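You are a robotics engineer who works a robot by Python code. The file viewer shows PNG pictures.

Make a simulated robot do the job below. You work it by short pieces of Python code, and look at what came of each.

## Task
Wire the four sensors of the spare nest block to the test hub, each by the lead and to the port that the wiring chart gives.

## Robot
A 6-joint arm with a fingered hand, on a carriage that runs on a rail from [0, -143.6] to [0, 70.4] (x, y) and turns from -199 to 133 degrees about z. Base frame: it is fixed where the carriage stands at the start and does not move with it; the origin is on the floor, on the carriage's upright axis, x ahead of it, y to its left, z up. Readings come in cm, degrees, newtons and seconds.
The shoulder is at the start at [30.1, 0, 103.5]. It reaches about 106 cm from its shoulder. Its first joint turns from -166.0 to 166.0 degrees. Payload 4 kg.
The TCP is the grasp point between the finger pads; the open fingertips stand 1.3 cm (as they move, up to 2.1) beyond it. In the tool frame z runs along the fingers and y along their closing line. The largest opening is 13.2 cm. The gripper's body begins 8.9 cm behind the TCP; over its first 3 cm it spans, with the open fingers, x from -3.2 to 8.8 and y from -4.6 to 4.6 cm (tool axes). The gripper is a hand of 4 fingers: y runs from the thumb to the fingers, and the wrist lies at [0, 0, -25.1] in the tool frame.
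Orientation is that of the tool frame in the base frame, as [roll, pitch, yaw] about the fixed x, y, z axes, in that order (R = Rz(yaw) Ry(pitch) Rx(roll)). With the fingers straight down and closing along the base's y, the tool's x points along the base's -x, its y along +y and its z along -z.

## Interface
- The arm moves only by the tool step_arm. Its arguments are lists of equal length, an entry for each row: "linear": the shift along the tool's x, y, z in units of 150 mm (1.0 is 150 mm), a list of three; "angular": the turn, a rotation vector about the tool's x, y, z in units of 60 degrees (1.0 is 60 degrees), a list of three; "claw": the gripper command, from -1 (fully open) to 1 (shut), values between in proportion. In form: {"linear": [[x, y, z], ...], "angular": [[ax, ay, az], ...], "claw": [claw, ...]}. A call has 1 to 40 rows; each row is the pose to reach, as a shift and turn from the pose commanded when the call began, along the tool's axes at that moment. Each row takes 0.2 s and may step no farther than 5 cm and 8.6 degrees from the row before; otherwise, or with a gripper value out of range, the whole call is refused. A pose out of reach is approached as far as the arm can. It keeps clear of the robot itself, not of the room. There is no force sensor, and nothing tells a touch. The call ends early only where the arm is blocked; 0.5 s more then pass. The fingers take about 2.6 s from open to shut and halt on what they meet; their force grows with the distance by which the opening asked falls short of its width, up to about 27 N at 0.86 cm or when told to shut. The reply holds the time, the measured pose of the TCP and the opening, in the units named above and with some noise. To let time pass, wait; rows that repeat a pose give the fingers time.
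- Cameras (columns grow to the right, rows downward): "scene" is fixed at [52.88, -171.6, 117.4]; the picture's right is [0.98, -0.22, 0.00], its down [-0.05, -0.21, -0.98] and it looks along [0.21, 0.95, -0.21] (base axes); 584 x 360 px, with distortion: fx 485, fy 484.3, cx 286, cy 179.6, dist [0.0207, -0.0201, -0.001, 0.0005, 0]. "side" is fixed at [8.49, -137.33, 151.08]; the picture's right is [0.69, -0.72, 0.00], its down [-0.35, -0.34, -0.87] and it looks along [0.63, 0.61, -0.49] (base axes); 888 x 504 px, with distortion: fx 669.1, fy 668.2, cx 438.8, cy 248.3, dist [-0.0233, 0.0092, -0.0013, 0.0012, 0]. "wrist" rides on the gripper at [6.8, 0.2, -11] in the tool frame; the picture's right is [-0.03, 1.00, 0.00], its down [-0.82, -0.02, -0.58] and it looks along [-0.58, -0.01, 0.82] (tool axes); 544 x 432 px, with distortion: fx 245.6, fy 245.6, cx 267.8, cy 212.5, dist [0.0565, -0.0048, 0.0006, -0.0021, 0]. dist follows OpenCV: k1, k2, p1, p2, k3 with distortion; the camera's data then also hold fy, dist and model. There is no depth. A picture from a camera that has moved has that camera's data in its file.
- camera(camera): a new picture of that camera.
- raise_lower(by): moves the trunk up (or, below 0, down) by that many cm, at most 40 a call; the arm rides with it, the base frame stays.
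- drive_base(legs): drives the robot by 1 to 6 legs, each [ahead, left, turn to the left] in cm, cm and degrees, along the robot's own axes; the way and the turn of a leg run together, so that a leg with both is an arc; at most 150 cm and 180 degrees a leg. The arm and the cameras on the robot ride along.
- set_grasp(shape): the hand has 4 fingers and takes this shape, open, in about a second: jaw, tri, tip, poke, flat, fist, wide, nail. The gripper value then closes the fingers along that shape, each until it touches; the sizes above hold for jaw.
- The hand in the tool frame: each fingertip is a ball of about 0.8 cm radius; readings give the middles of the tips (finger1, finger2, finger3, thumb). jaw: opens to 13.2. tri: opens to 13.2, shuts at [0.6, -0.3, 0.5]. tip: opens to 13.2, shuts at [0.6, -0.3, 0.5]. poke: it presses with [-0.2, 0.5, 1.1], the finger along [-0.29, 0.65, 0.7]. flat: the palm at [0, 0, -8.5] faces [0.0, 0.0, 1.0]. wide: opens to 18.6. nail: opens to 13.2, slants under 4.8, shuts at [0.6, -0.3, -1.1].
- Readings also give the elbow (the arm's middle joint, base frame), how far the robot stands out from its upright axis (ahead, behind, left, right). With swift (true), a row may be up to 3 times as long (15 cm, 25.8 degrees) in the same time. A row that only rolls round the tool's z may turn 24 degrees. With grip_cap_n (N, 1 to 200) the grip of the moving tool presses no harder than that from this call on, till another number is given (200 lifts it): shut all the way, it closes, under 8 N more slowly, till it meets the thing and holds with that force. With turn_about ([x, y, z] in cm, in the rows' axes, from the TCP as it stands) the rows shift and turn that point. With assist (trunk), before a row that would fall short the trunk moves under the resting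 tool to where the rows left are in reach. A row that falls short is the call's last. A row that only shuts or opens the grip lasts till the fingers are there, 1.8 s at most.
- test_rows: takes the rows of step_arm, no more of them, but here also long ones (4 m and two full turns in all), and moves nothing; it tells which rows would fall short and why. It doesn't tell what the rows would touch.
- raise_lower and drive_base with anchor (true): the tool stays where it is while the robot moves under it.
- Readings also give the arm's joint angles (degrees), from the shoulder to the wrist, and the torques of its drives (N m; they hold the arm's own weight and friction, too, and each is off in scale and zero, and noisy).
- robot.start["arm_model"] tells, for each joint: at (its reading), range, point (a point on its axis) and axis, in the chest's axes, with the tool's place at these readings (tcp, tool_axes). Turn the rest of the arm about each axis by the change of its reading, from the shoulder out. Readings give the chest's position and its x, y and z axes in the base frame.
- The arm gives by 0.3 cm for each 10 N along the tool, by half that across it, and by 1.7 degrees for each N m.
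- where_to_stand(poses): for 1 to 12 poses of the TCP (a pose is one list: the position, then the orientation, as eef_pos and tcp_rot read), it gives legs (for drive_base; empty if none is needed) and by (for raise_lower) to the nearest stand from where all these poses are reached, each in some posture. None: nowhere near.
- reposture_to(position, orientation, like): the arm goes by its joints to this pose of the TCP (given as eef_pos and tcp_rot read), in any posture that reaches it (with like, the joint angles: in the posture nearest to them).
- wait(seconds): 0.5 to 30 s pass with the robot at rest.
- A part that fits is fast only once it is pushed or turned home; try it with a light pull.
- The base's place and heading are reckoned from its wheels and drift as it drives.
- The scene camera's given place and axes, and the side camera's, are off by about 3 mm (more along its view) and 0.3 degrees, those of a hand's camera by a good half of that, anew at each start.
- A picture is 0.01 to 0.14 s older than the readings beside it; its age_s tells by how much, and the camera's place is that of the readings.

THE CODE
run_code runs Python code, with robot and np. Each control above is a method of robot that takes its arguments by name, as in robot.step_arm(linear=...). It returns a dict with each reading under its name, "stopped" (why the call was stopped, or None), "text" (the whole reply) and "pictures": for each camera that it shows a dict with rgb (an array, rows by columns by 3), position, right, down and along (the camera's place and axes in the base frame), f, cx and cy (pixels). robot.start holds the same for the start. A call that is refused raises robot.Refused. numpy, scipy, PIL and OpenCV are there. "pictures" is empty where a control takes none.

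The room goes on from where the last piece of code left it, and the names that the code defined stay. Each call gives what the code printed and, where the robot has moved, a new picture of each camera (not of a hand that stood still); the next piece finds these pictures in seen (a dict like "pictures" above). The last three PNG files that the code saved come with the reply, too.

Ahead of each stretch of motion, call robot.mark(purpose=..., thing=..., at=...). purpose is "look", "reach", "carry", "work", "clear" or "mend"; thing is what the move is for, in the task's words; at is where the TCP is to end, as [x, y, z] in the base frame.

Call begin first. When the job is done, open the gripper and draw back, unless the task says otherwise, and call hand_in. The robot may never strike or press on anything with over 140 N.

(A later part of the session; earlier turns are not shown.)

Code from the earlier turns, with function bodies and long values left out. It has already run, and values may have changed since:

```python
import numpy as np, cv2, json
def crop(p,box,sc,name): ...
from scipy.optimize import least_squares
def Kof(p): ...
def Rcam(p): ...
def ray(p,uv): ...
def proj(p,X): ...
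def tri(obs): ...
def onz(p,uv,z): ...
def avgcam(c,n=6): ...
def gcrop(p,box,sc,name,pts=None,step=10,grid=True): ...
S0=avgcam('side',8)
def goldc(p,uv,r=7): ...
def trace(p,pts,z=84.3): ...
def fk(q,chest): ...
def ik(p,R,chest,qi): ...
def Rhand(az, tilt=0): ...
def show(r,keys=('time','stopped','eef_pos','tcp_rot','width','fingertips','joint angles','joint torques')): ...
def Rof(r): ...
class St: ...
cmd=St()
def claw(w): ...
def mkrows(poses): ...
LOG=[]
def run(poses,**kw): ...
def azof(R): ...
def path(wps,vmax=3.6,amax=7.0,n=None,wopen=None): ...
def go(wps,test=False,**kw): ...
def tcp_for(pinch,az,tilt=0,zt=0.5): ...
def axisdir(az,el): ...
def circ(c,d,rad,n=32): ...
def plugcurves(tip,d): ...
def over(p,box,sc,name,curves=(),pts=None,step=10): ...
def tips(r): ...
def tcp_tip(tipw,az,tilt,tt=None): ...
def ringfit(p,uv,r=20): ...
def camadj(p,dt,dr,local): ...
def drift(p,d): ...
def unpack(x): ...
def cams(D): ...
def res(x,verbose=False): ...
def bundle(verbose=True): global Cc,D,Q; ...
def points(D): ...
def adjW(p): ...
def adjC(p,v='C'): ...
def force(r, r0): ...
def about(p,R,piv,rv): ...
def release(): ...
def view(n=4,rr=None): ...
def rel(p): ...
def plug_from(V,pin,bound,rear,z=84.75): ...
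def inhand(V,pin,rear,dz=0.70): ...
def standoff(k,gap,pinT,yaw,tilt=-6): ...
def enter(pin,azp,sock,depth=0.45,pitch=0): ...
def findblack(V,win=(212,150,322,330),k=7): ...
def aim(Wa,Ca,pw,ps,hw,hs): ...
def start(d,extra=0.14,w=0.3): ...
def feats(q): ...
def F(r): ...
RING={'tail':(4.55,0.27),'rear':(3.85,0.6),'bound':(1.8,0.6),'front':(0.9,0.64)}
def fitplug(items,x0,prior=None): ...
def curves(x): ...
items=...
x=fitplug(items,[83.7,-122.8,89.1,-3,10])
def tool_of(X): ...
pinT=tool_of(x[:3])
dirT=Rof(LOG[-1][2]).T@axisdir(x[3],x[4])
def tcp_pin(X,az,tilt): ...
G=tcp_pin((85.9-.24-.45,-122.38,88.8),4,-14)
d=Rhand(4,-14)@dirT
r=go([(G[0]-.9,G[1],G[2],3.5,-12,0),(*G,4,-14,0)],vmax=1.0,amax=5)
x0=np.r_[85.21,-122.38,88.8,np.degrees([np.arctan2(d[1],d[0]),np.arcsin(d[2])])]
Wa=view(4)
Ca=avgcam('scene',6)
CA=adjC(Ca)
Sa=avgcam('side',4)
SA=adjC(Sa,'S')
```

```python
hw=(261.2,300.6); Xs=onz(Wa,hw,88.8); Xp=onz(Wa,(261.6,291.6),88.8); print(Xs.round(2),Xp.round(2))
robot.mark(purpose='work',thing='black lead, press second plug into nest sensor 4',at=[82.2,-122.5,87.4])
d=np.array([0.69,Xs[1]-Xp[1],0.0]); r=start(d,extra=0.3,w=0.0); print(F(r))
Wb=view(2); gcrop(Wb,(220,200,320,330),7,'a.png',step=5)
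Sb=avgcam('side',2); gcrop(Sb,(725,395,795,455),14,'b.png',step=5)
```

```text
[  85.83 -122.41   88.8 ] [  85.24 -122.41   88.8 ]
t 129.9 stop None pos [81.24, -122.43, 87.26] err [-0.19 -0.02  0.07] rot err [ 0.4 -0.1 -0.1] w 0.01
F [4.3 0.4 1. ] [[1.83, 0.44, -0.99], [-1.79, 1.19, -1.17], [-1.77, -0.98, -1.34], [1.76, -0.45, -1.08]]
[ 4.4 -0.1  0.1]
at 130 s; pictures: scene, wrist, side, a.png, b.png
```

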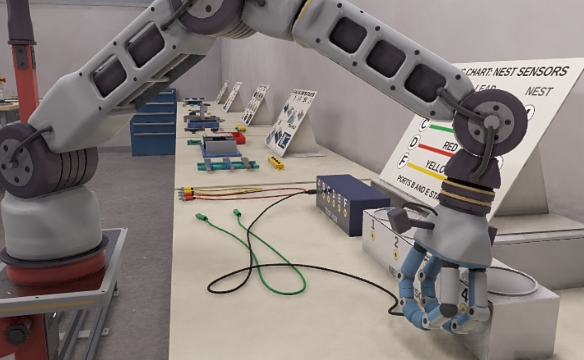

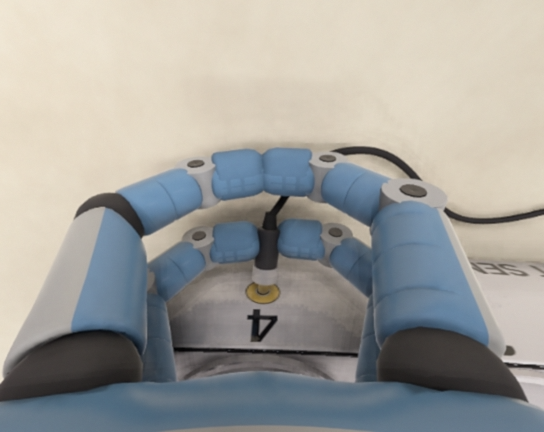

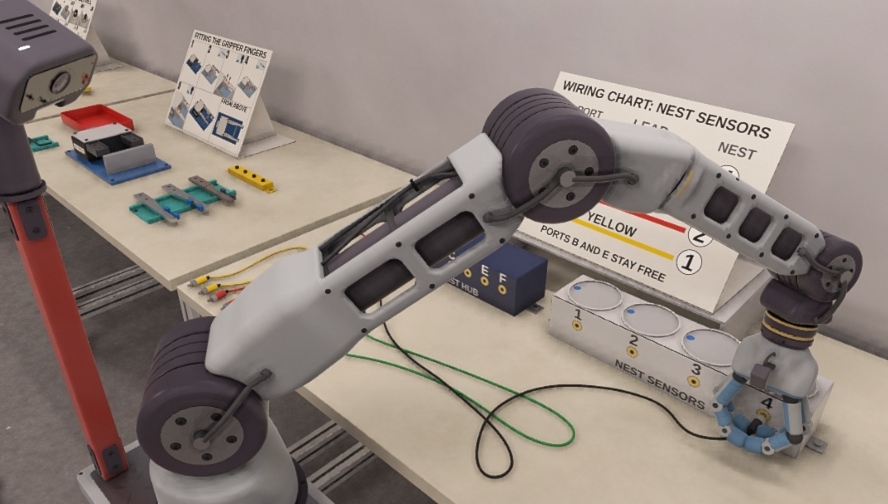

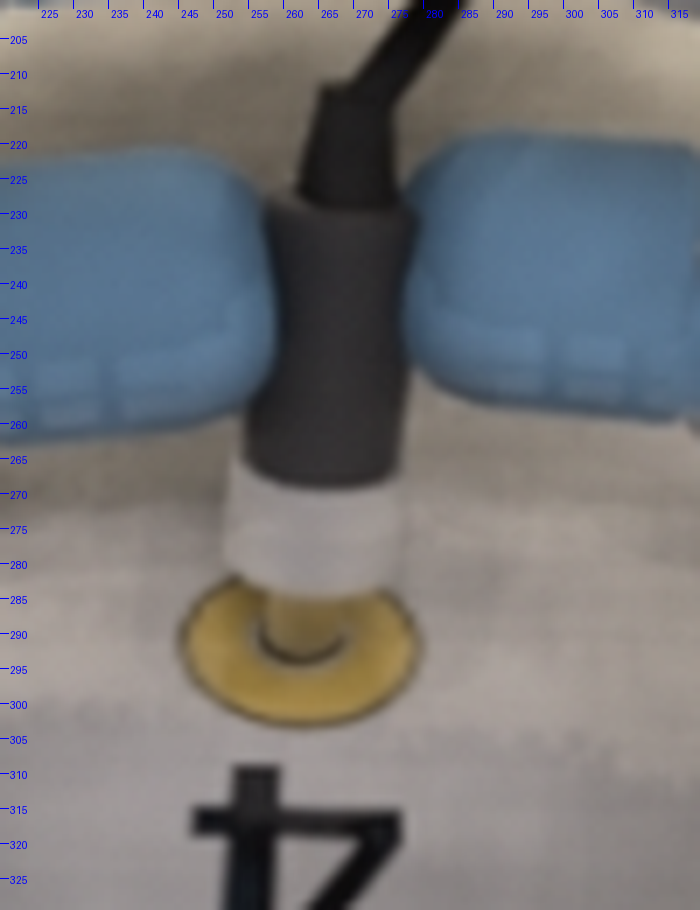

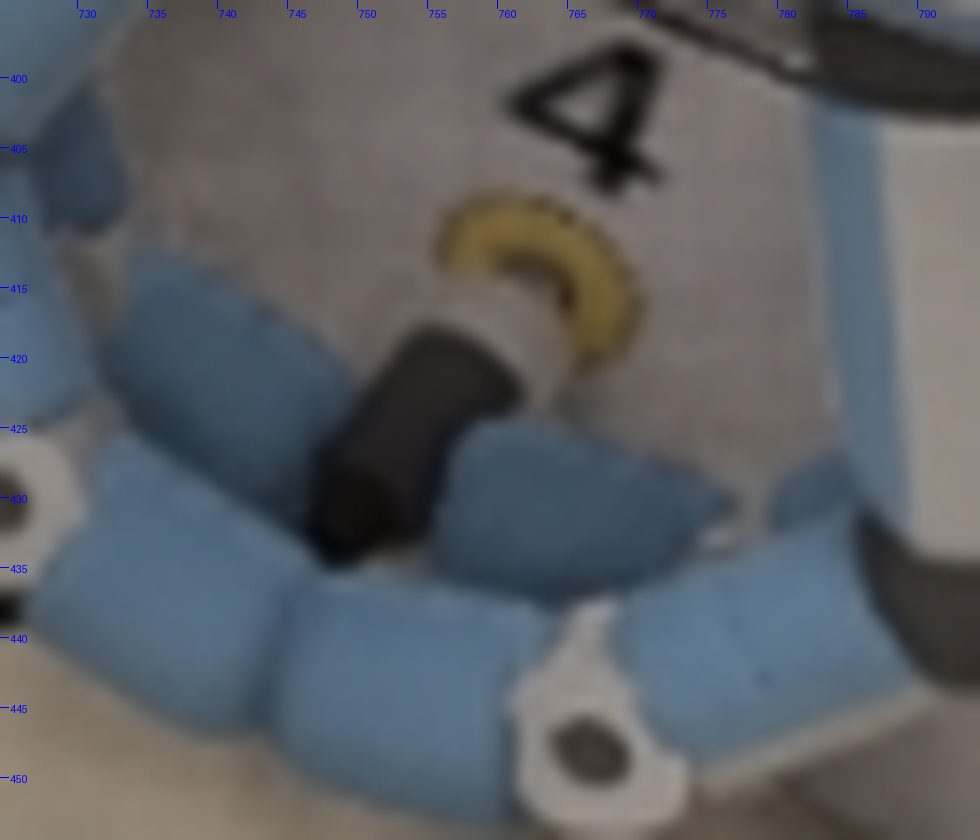

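```python
piv=np.array([83.1,-122.25,88.55]); P_=[]; p0=cmd.p.copy()
for f in (.25,.5,.75,1):
    az_,t_=4-2*f,-14+4*f; R=Rhand(az_,t_); p=piv+R@(cmd.R.T@(p0-piv))+np.array([0.6,-0.12,0.15])*f; P_.append((p,R,0.0))
r=run(P_); cmd.az,cmd.tilt=2,-10; print(F(r),r['fingertips'])
Wb=view(2); gcrop(Wb,(220,200,320,330),7,'a.png',step=5)
Sb=avgcam('side',2); gcrop(Sb,(725,395,795,455),14,'b.png',step=5)
```

```text
t 131.1 stop None pos [81.49, -122.44, 86.94] err [-0.63  0.02 -0.29] rot err [0.4 0.3 0. ] w 0.01
[13.  1.  1.] [[1.83, 0.44, -0.99], [-1.79, 1.19, -1.17], [-1.77, -0.98, -1.34], [1.76, -0.45, -1.08]]
at 131 s; pictures: scene, wrist, side, a.png, b.png
```

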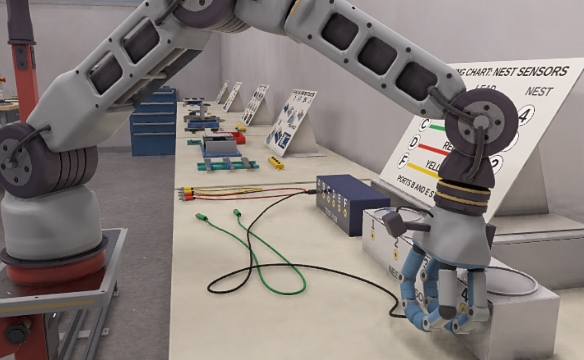

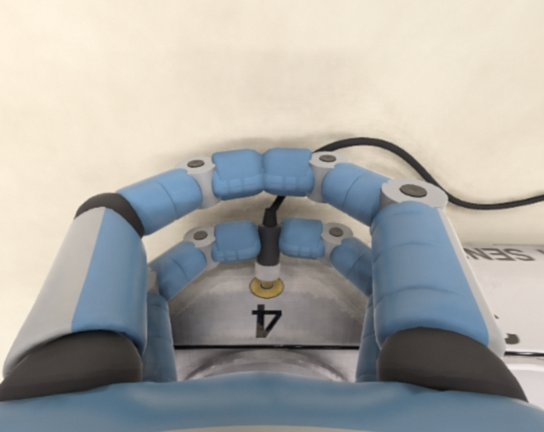

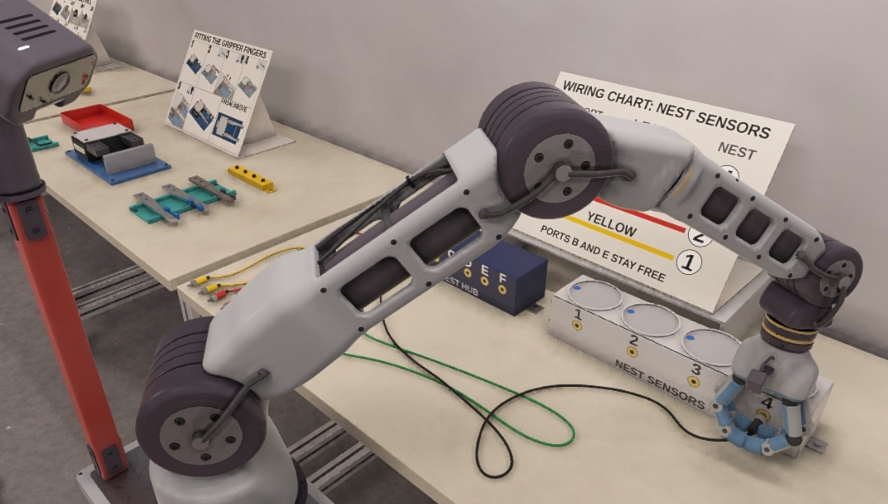

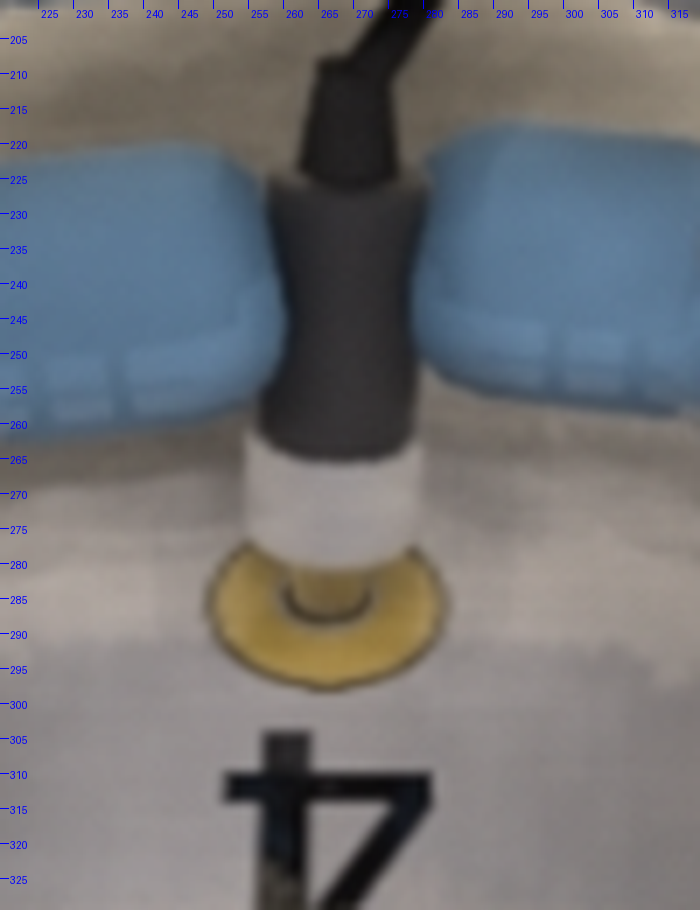

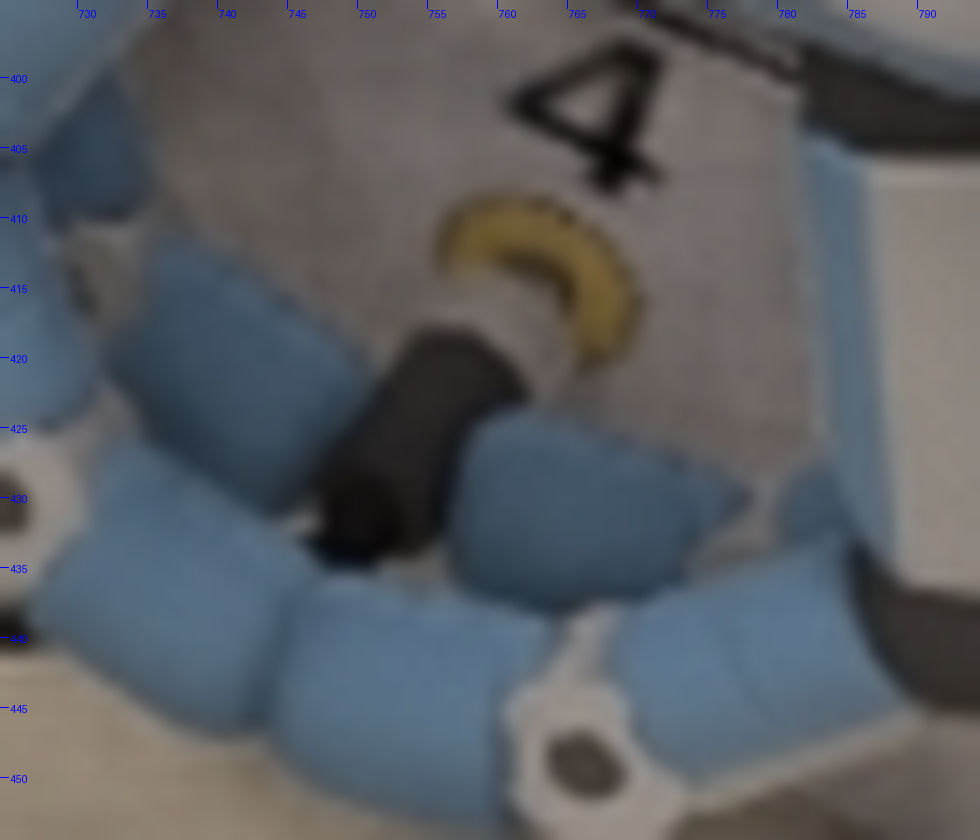

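```python
p0=cmd.p.copy()
r=run([(p0+np.array([0.1,-0.03,0.42])*f,cmd.R,0.0) for f in (.35,.7,1)]); print(F(r),r['fingertips'])
Wb=view(2); gcrop(Wb,(220,200,320,330),7,'a.png',step=5)
Cb=avgcam('scene',3); gcrop(Cb,(420,285,490,335),15,'b.png',step=5)
```

```text
t 132.1 stop None pos [81.92, -122.52, 87.35] err [-0.3  -0.03 -0.3 ] rot err [0.4 0.3 0. ] w 0.01
[7.1 0.6 1.6] [[1.83, 0.44, -0.99], [-1.79, 1.19, -1.17], [-1.83, -0.96, -1.34], [1.76, -0.45, -1.08]]
at 132 s; pictures: scene, wrist, side, a.png, b.png
```

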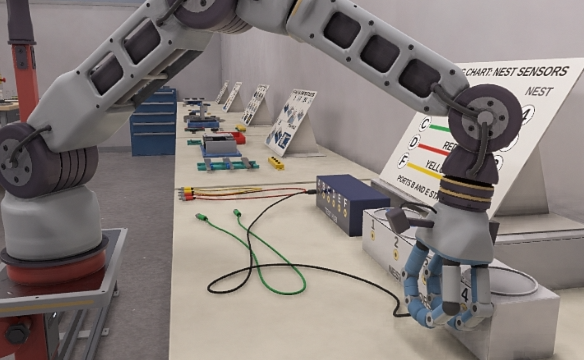

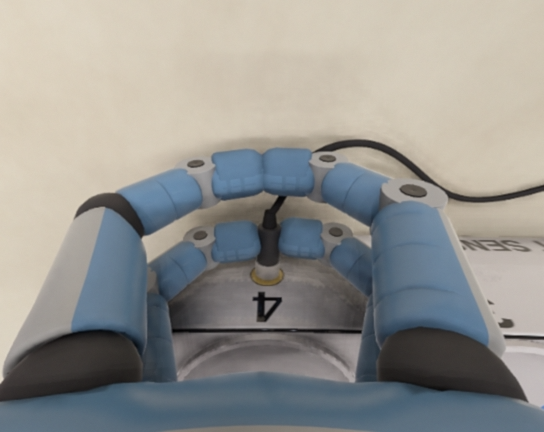

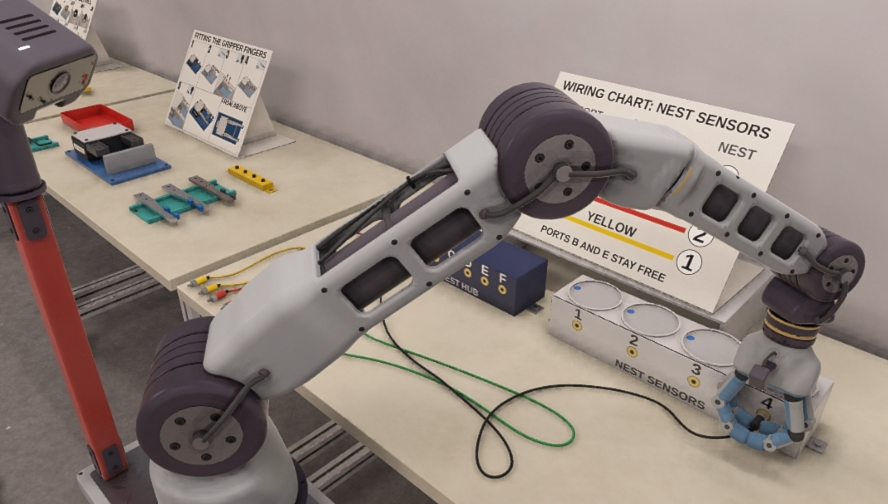

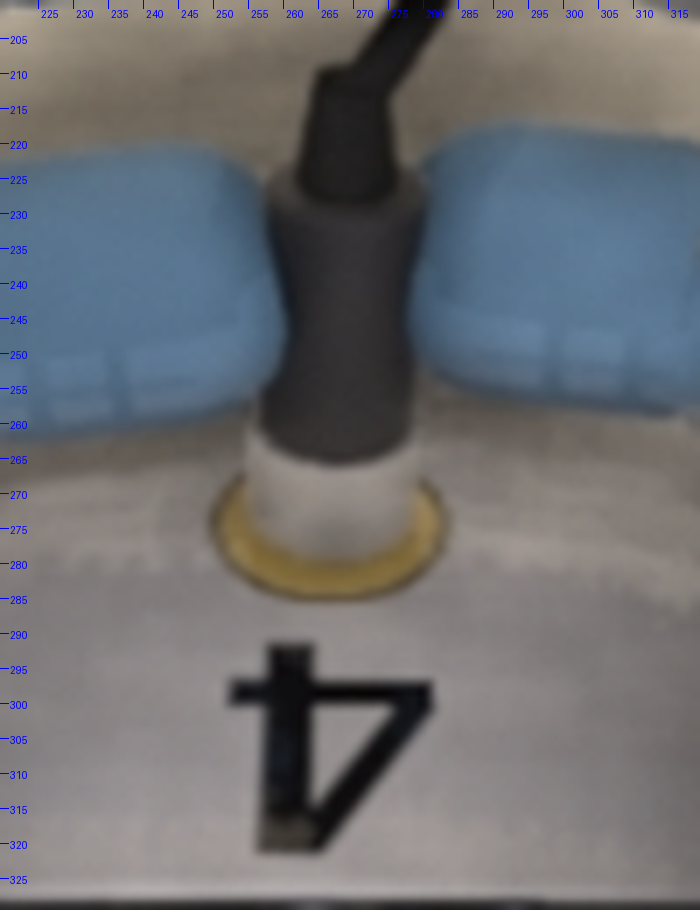

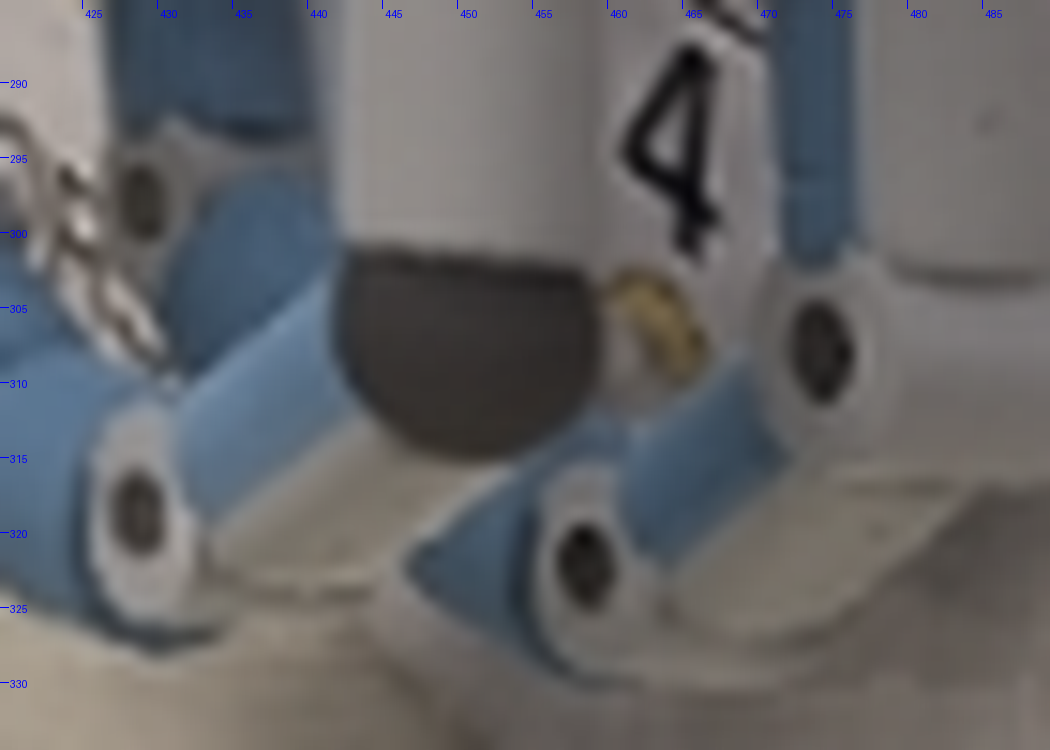

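```python
p0=cmd.p.copy()
r=run([(p0+np.array([0.5,0,0.05])*f,cmd.R,0.0) for f in (.35,.7,1)]); print(F(r),r['fingertips'])
Wb=view(2); gcrop(Wb,(220,200,320,330),7,'a.png',step=5)
```

```text
t 133.0 stop None pos [82.18, -122.54, 87.56] err [-0.54 -0.05 -0.14] rot err [0.2 0.4 0.1] w 0.01
[14.2  1.   0.9] [[1.83, 0.44, -0.99], [-1.82, 1.23, -1.13], [-1.83, -0.96, -1.34], [1.76, -0.45, -1.08]]
at 133 s; pictures: scene, wrist, side, a.png
```

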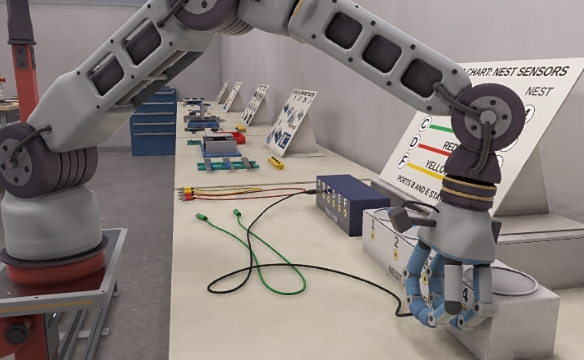

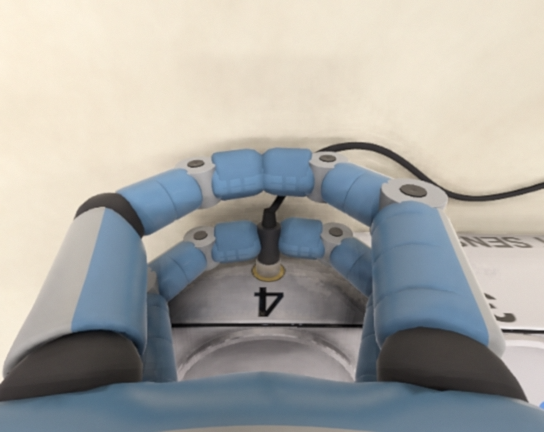

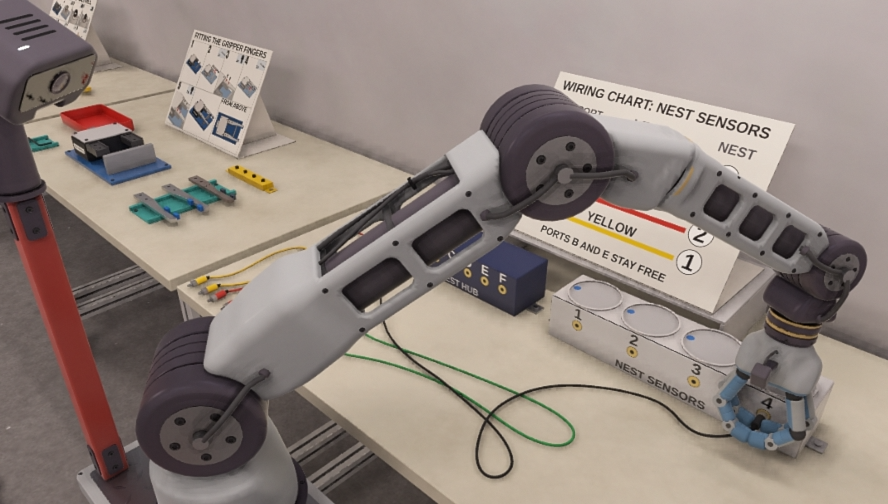

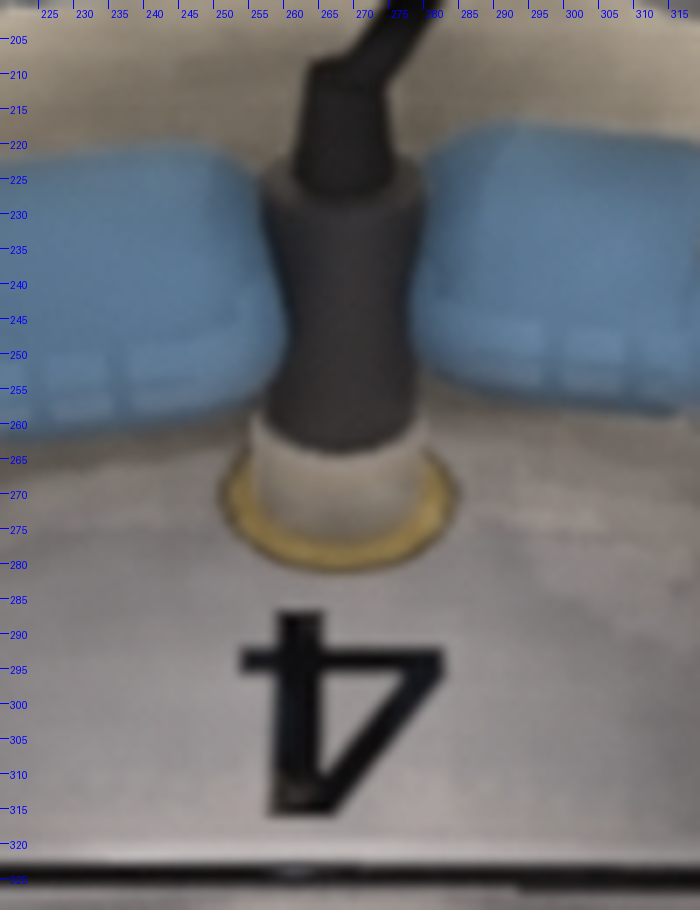

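```python
robot.mark(purpose='work',thing='black lead, light pull on the plug in nest sensor 4',at=[82.0,-122.5,87.6])
p0=cmd.p.copy()
r=run([(p0+np.array([-0.78,0,-0.12])*f,cmd.R,0.0) for f in (.4,.75,1)]); print(F(r),r['fingertips'])
Wb=view(2); gcrop(Wb,(220,200,320,330),7,'a.png',step=5)
C=avgcam('scene',3); CA=adjC(C); gcrop(C,(185,195,265,235),14,'b.png',step=5)
```

```text
t 133.9 stop None pos [81.94, -122.49, 87.56] err [-0.    0.   -0.02] rot err [0.3 0.2 0. ] w 0.01
[-1.5  1.   1.5] [[1.83, 0.44, -0.99], [-1.78, 1.14, -1.17], [-1.83, -0.96, -1.34], [1.76, -0.45, -1.08]]
at 134 s; pictures: scene, wrist, side, a.png, b.png
```

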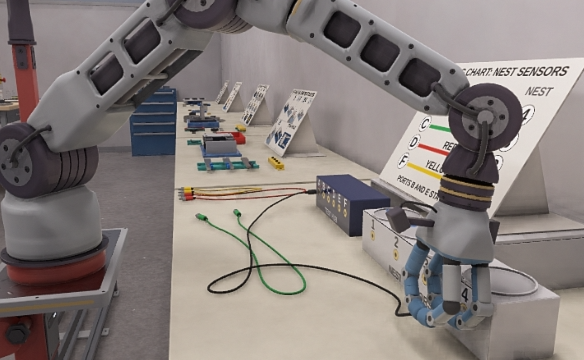

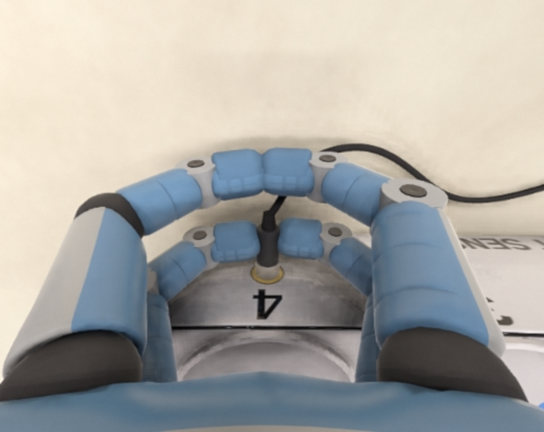

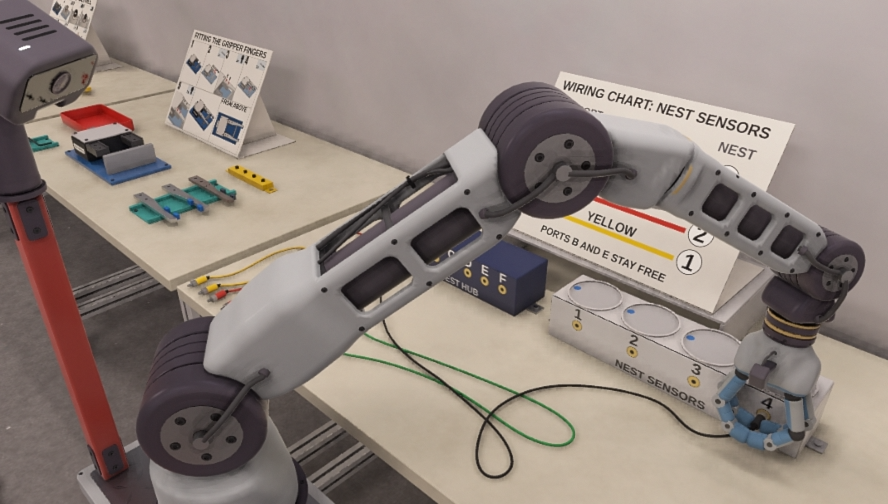

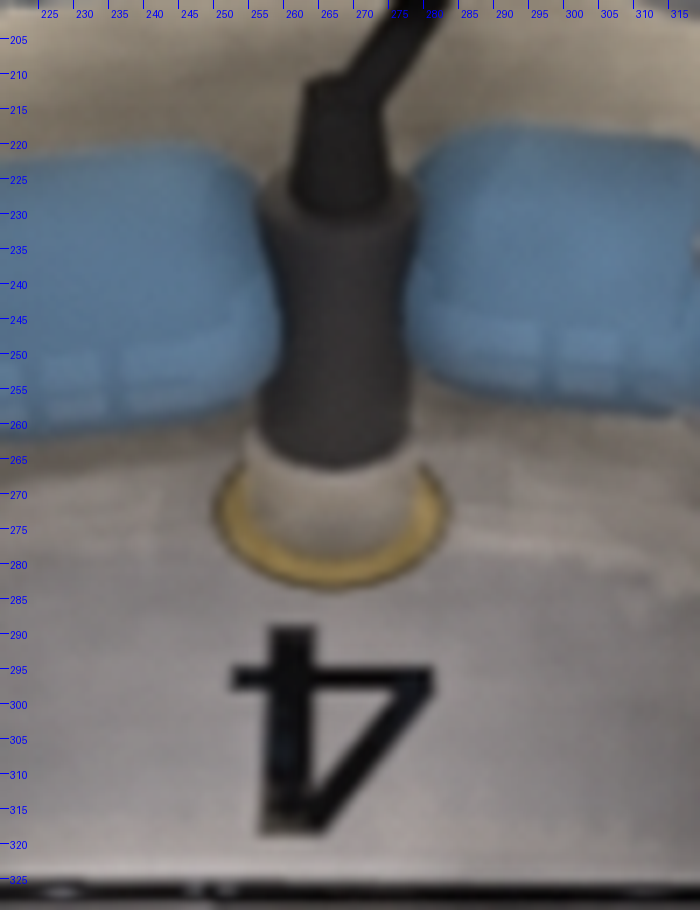

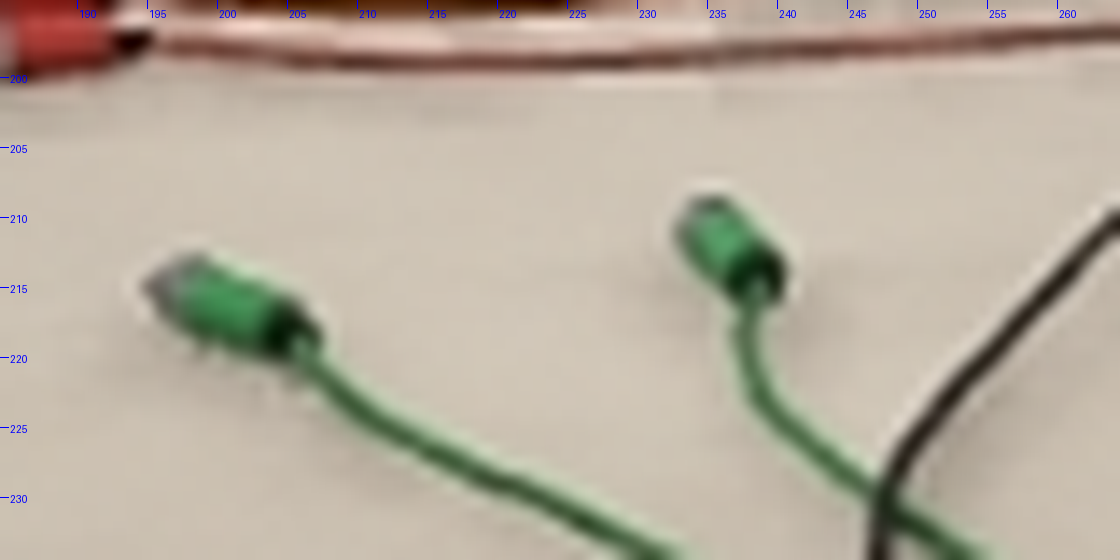

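```python
r=run([(cmd.p+[-0.1,0,0],cmd.R,0.0)]); f=F(r); print(f)
Wb=view(1); gcrop(Wb,(220,200,320,330),6,'a.png',step=5)
SA=adjC(S0,'S')
a=onz(SA,(332.7,311.3),84.95); b=onz(SA,(351,319.3),84.95); print(a,b,tri([(SA,(351,319.3)),(CA,(238.7,215))]))
azg=np.degrees(np.arctan2(*(a-b)[1::-1])); pinch=b+1.65*axisdir(azg,0); print(azg,pinch)
def tcp_nail(pinch,az,tilt): return tcp_for(pinch,az,tilt,-1.1)+np.array([0.08,0,0])
if f[0]<-2:
    robot.mark(purpose='clear',thing='black lead, plug in nest sensor 4',at=[81.3,-122.5,91])
    p0=cmd.p+np.array([0.15,0,-0.03]); run([(p0,cmd.R,0.0),(p0,cmd.R,2.0)])
    H=tcp_nail(pinch,azg,-8)
    robot.mark(purpose='reach',thing='green lead, first plug',at=[float(H[0]),float(H[1]),83.9])
    wps=[(cmd.p[0]-.4,cmd.p[1],90.2,2,-9,2.0),(76,-113,93,15,-8,2.0),(69,-76,93,80,-8,2.0),(H[0],H[1],87.0,azg,-8,2.0)]
    go(wps,test=True); r=go(wps); show(r)
    V=view(3); gcrop(V,(190,150,350,290),7,'b.png',step=5)
    S=avgcam('side',2); gcrop(S,(690,380,810,470),8,'c.png')
```

```text
t 134.4 stop None pos [81.9, -122.47, 87.53] err [ 0.06  0.02 -0.05] rot err [0.2 0.1 0.1] w 0.01
[-4.3  0.9  1.2]
[ 64.67114912 -57.45074136  84.95      ] [ 65.35230507 -61.60523172  84.95      ] (array([ 65.27639845, -61.66916916,  84.96292275]), [array([-0.1,  0.3]), array([ 0.1, -0.2])])
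99.31117520354273 [ 65.08534117 -59.97697182  84.95      ]
t 135.8 stop None pos [82.05, -122.52, 87.6] err [ 0.06 -0.03  0.05] rot err [ 0.1  0.  -0. ] w 2.09
21 every row is in reach
fingertips at the last pose, as now bent (base frame): [[63.8, -63.9, 88.4], [63.3, -60.3, 87.9], [66.9, -59.8, 87.9], [67.5, -63.3, 88.4]]
t 140.6 stop None pos [65.32, -61.93, 87.12] err [-0.16 -0.04  0.12] rot err [ 0.2 -0.2 -0.1] w 2.07
time : 140.6
stopped : None
eef_pos : [65.32, -61.93, 87.12]
tcp_rot : [-179.8, -7.8, -80.8]
width : 2.07
fingertips : [[1.81, 1.77, -1.11], [-1.76, 1.84, -1.18], [-1.79, -1.82, -1.07], [1.78, -1.76, -1.12]]
joint angles : [-34.9, 21.0, 0.0, 126.8, -12.3, 36.2, -144.0]
joint torques : [0.38, -13.07, 0.45, -4.52, -0.09, 0.03, 0.02]
at 141 s; pictures: scene, wrist, side, a.png, b.png, c.png
```

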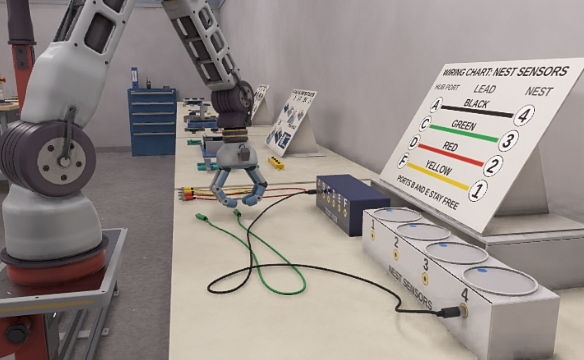

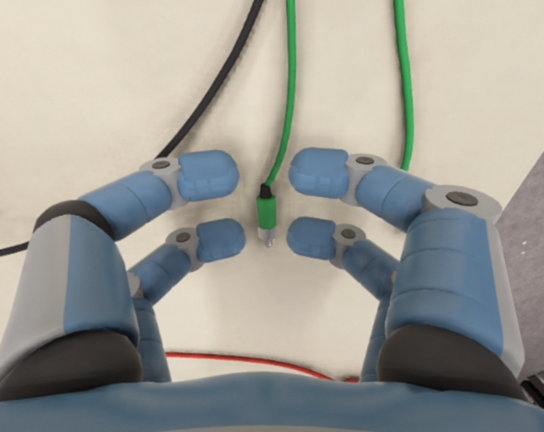

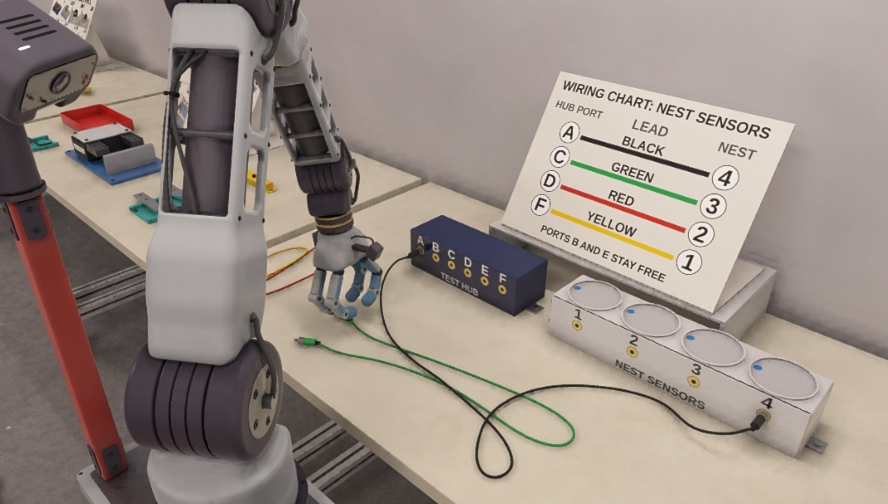

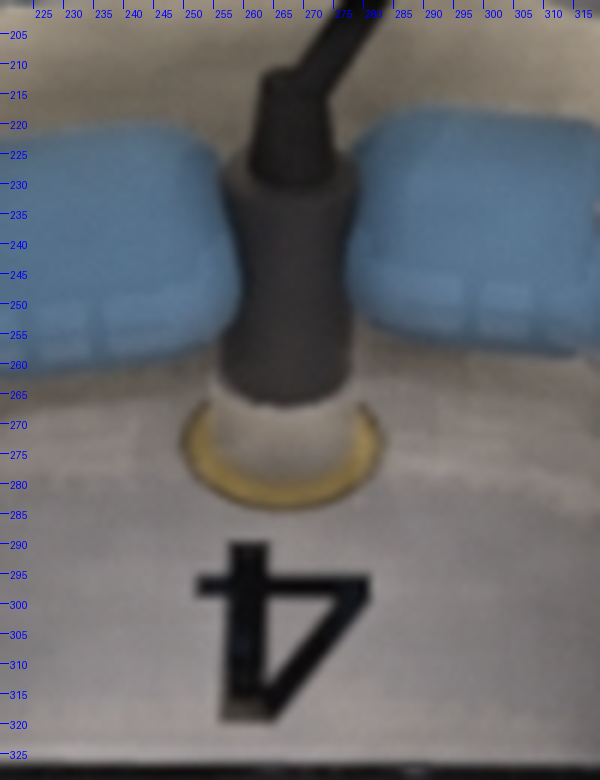

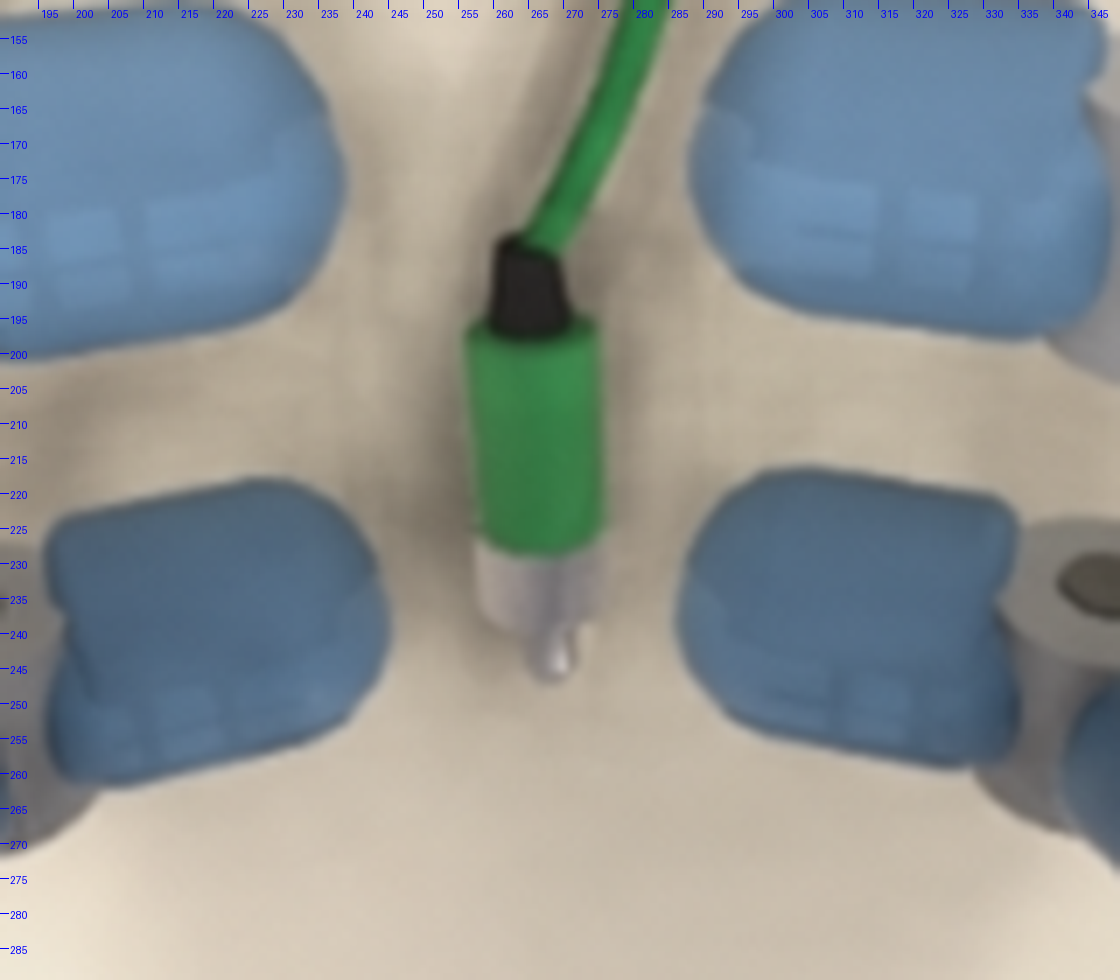

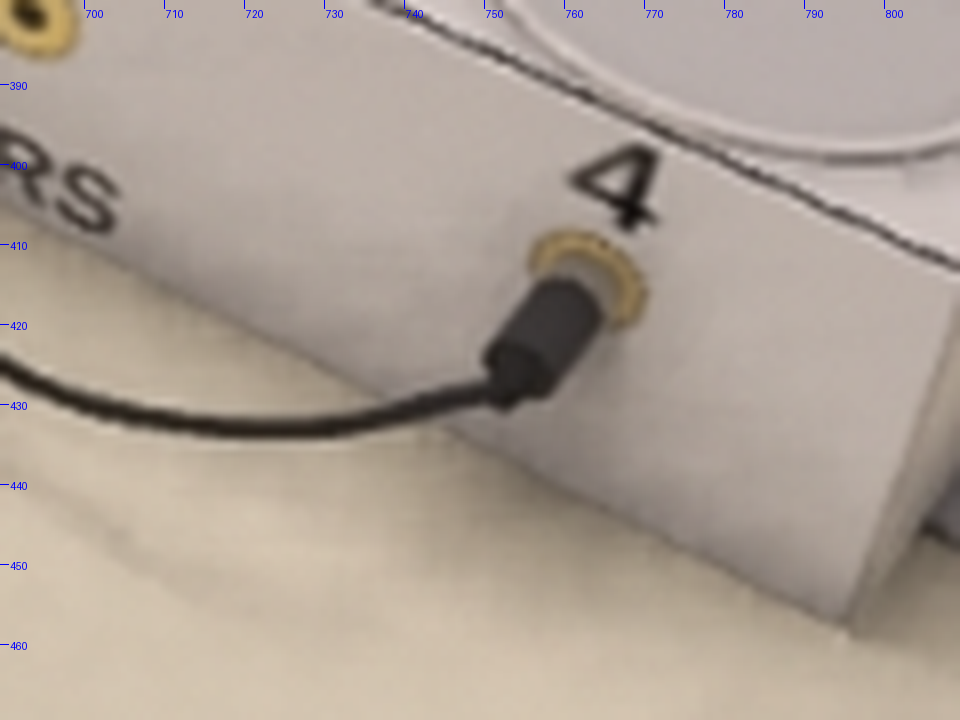

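```python
pinch,az=plug_from(V,(268.3,243.8),(267,229),(265.2,199.3),84.95)
T=tcp_nail(pinch+0.05*axisdir(az,0),az,-8); T[2]=83.85
r=go([(T[0],T[1],85.0,az,-8,2.0),(*T,az,-8,2.0)],vmax=1.2); print(F(r),r['fingertips'])
Wg=view(1); gcrop(Wg,(220,190,320,310),7,'a.png',step=5)
r=run([(cmd.p,cmd.R,0.0)],grip_cap_n=7); print(F(r),r['fingertips'])
Wg=view(2); gcrop(Wg,(220,190,320,310),7,'b.png',step=5)
```

```text
pin-bound 1.54 body 2.05 az 100.7 pinch [ 65.14 -60.11  84.95]
t 141.9 stop None pos [65.71, -61.88, 83.93] err [0.14 0.08 0.08] rot err [ 0.1 -0.1 -0.1] w 2.08
[ 0.2  0.1 -2.7] [[1.81, 1.77, -1.11], [-1.76, 1.84, -1.18], [-1.79, -1.82, -1.07], [1.78, -1.76, -1.12]]
t 143.8 stop None pos [65.71, -61.88, 83.95] err [0.14 0.08 0.1 ] rot err [ 0.1 -0.1 -0.1] w 0.01
[ 0.8 -0.2 -4.1] [[1.74, 0.39, -0.79], [-1.76, 1.28, -1.12], [-1.83, -1.36, -1.08], [1.77, -0.55, -0.87]]
at 144 s; pictures: scene, wrist, side, a.png, b.png
```

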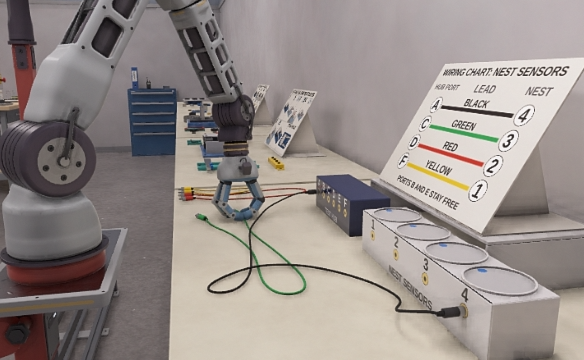

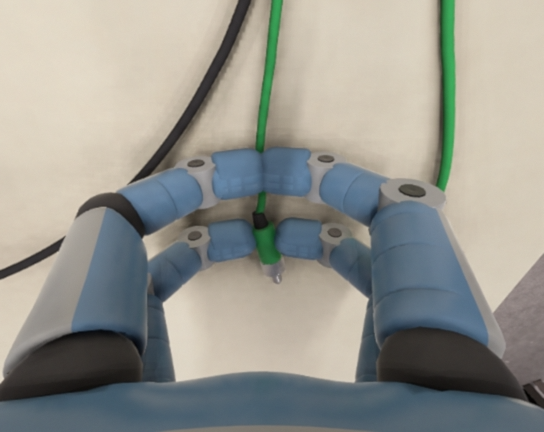

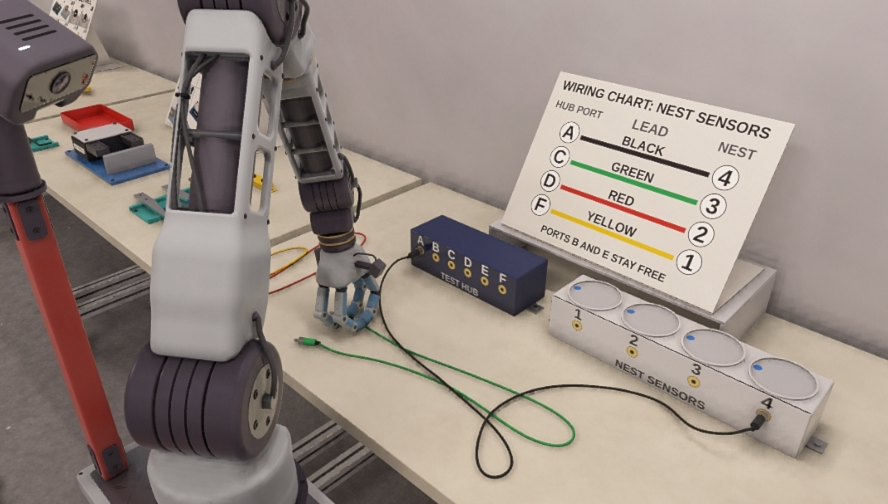

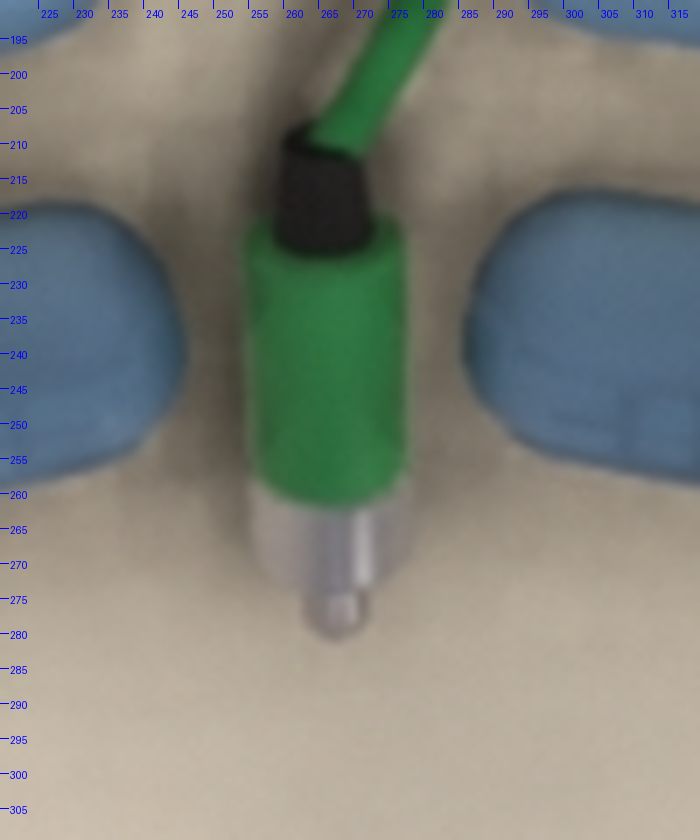

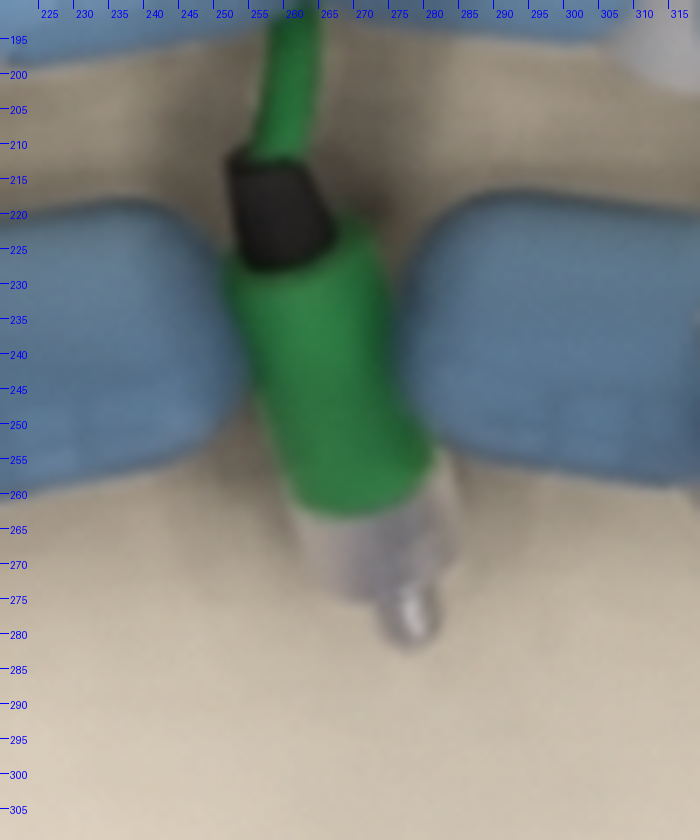

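```python
p0=cmd.p+np.array([0,0,0.12])
r=run([(p0,cmd.R,0.0)]*3,grip_cap_n=200); print(F(r),r['fingertips'])
Wg=view(1); gcrop(Wg,(220,190,320,310),7,'a.png',step=5)
robot.mark(purpose='carry',thing='green lead, first plug to hub port C',at=[81,-65.7,87.5])
r=run([(p0+np.array([0,0,dz]),cmd.R,0.0) for dz in (0.5,1.3,2.3,3.3,4.2)]); print(F(r),r['fingertips'])
Wl=view(2); gcrop(Wl,(220,190,320,310),7,'b.png',step=5)
Sa=avgcam('side',2); gcrop(Sa,(300,270,400,350),10,'c.png',step=5)
```

```text
t 144.9 stop None pos [65.49, -61.93, 84.12] err [-0.08  0.03  0.15] rot err [ 0.1 -0.1 -0.1] w 0.01
[ 0.4 -0.2 -2.5] [[1.77, 0.38, -1.05], [-1.78, 1.05, -1.31], [-1.81, -1.21, -1.17], [1.84, -0.46, -1.05]]
t 146.5 stop None pos [65.55, -61.95, 88.18] err [-0.02  0.01  0.01] rot err [ 0.1 -0.1 -0.1] w 0.01
[ 0.2 -0.6 -0.7] [[1.77, 0.38, -1.05], [-1.78, 1.05, -1.31], [-1.81, -1.21, -1.17], [1.84, -0.46, -1.05]]
at 147 s; pictures: scene, wrist, side, a.png, b.png, c.png
```

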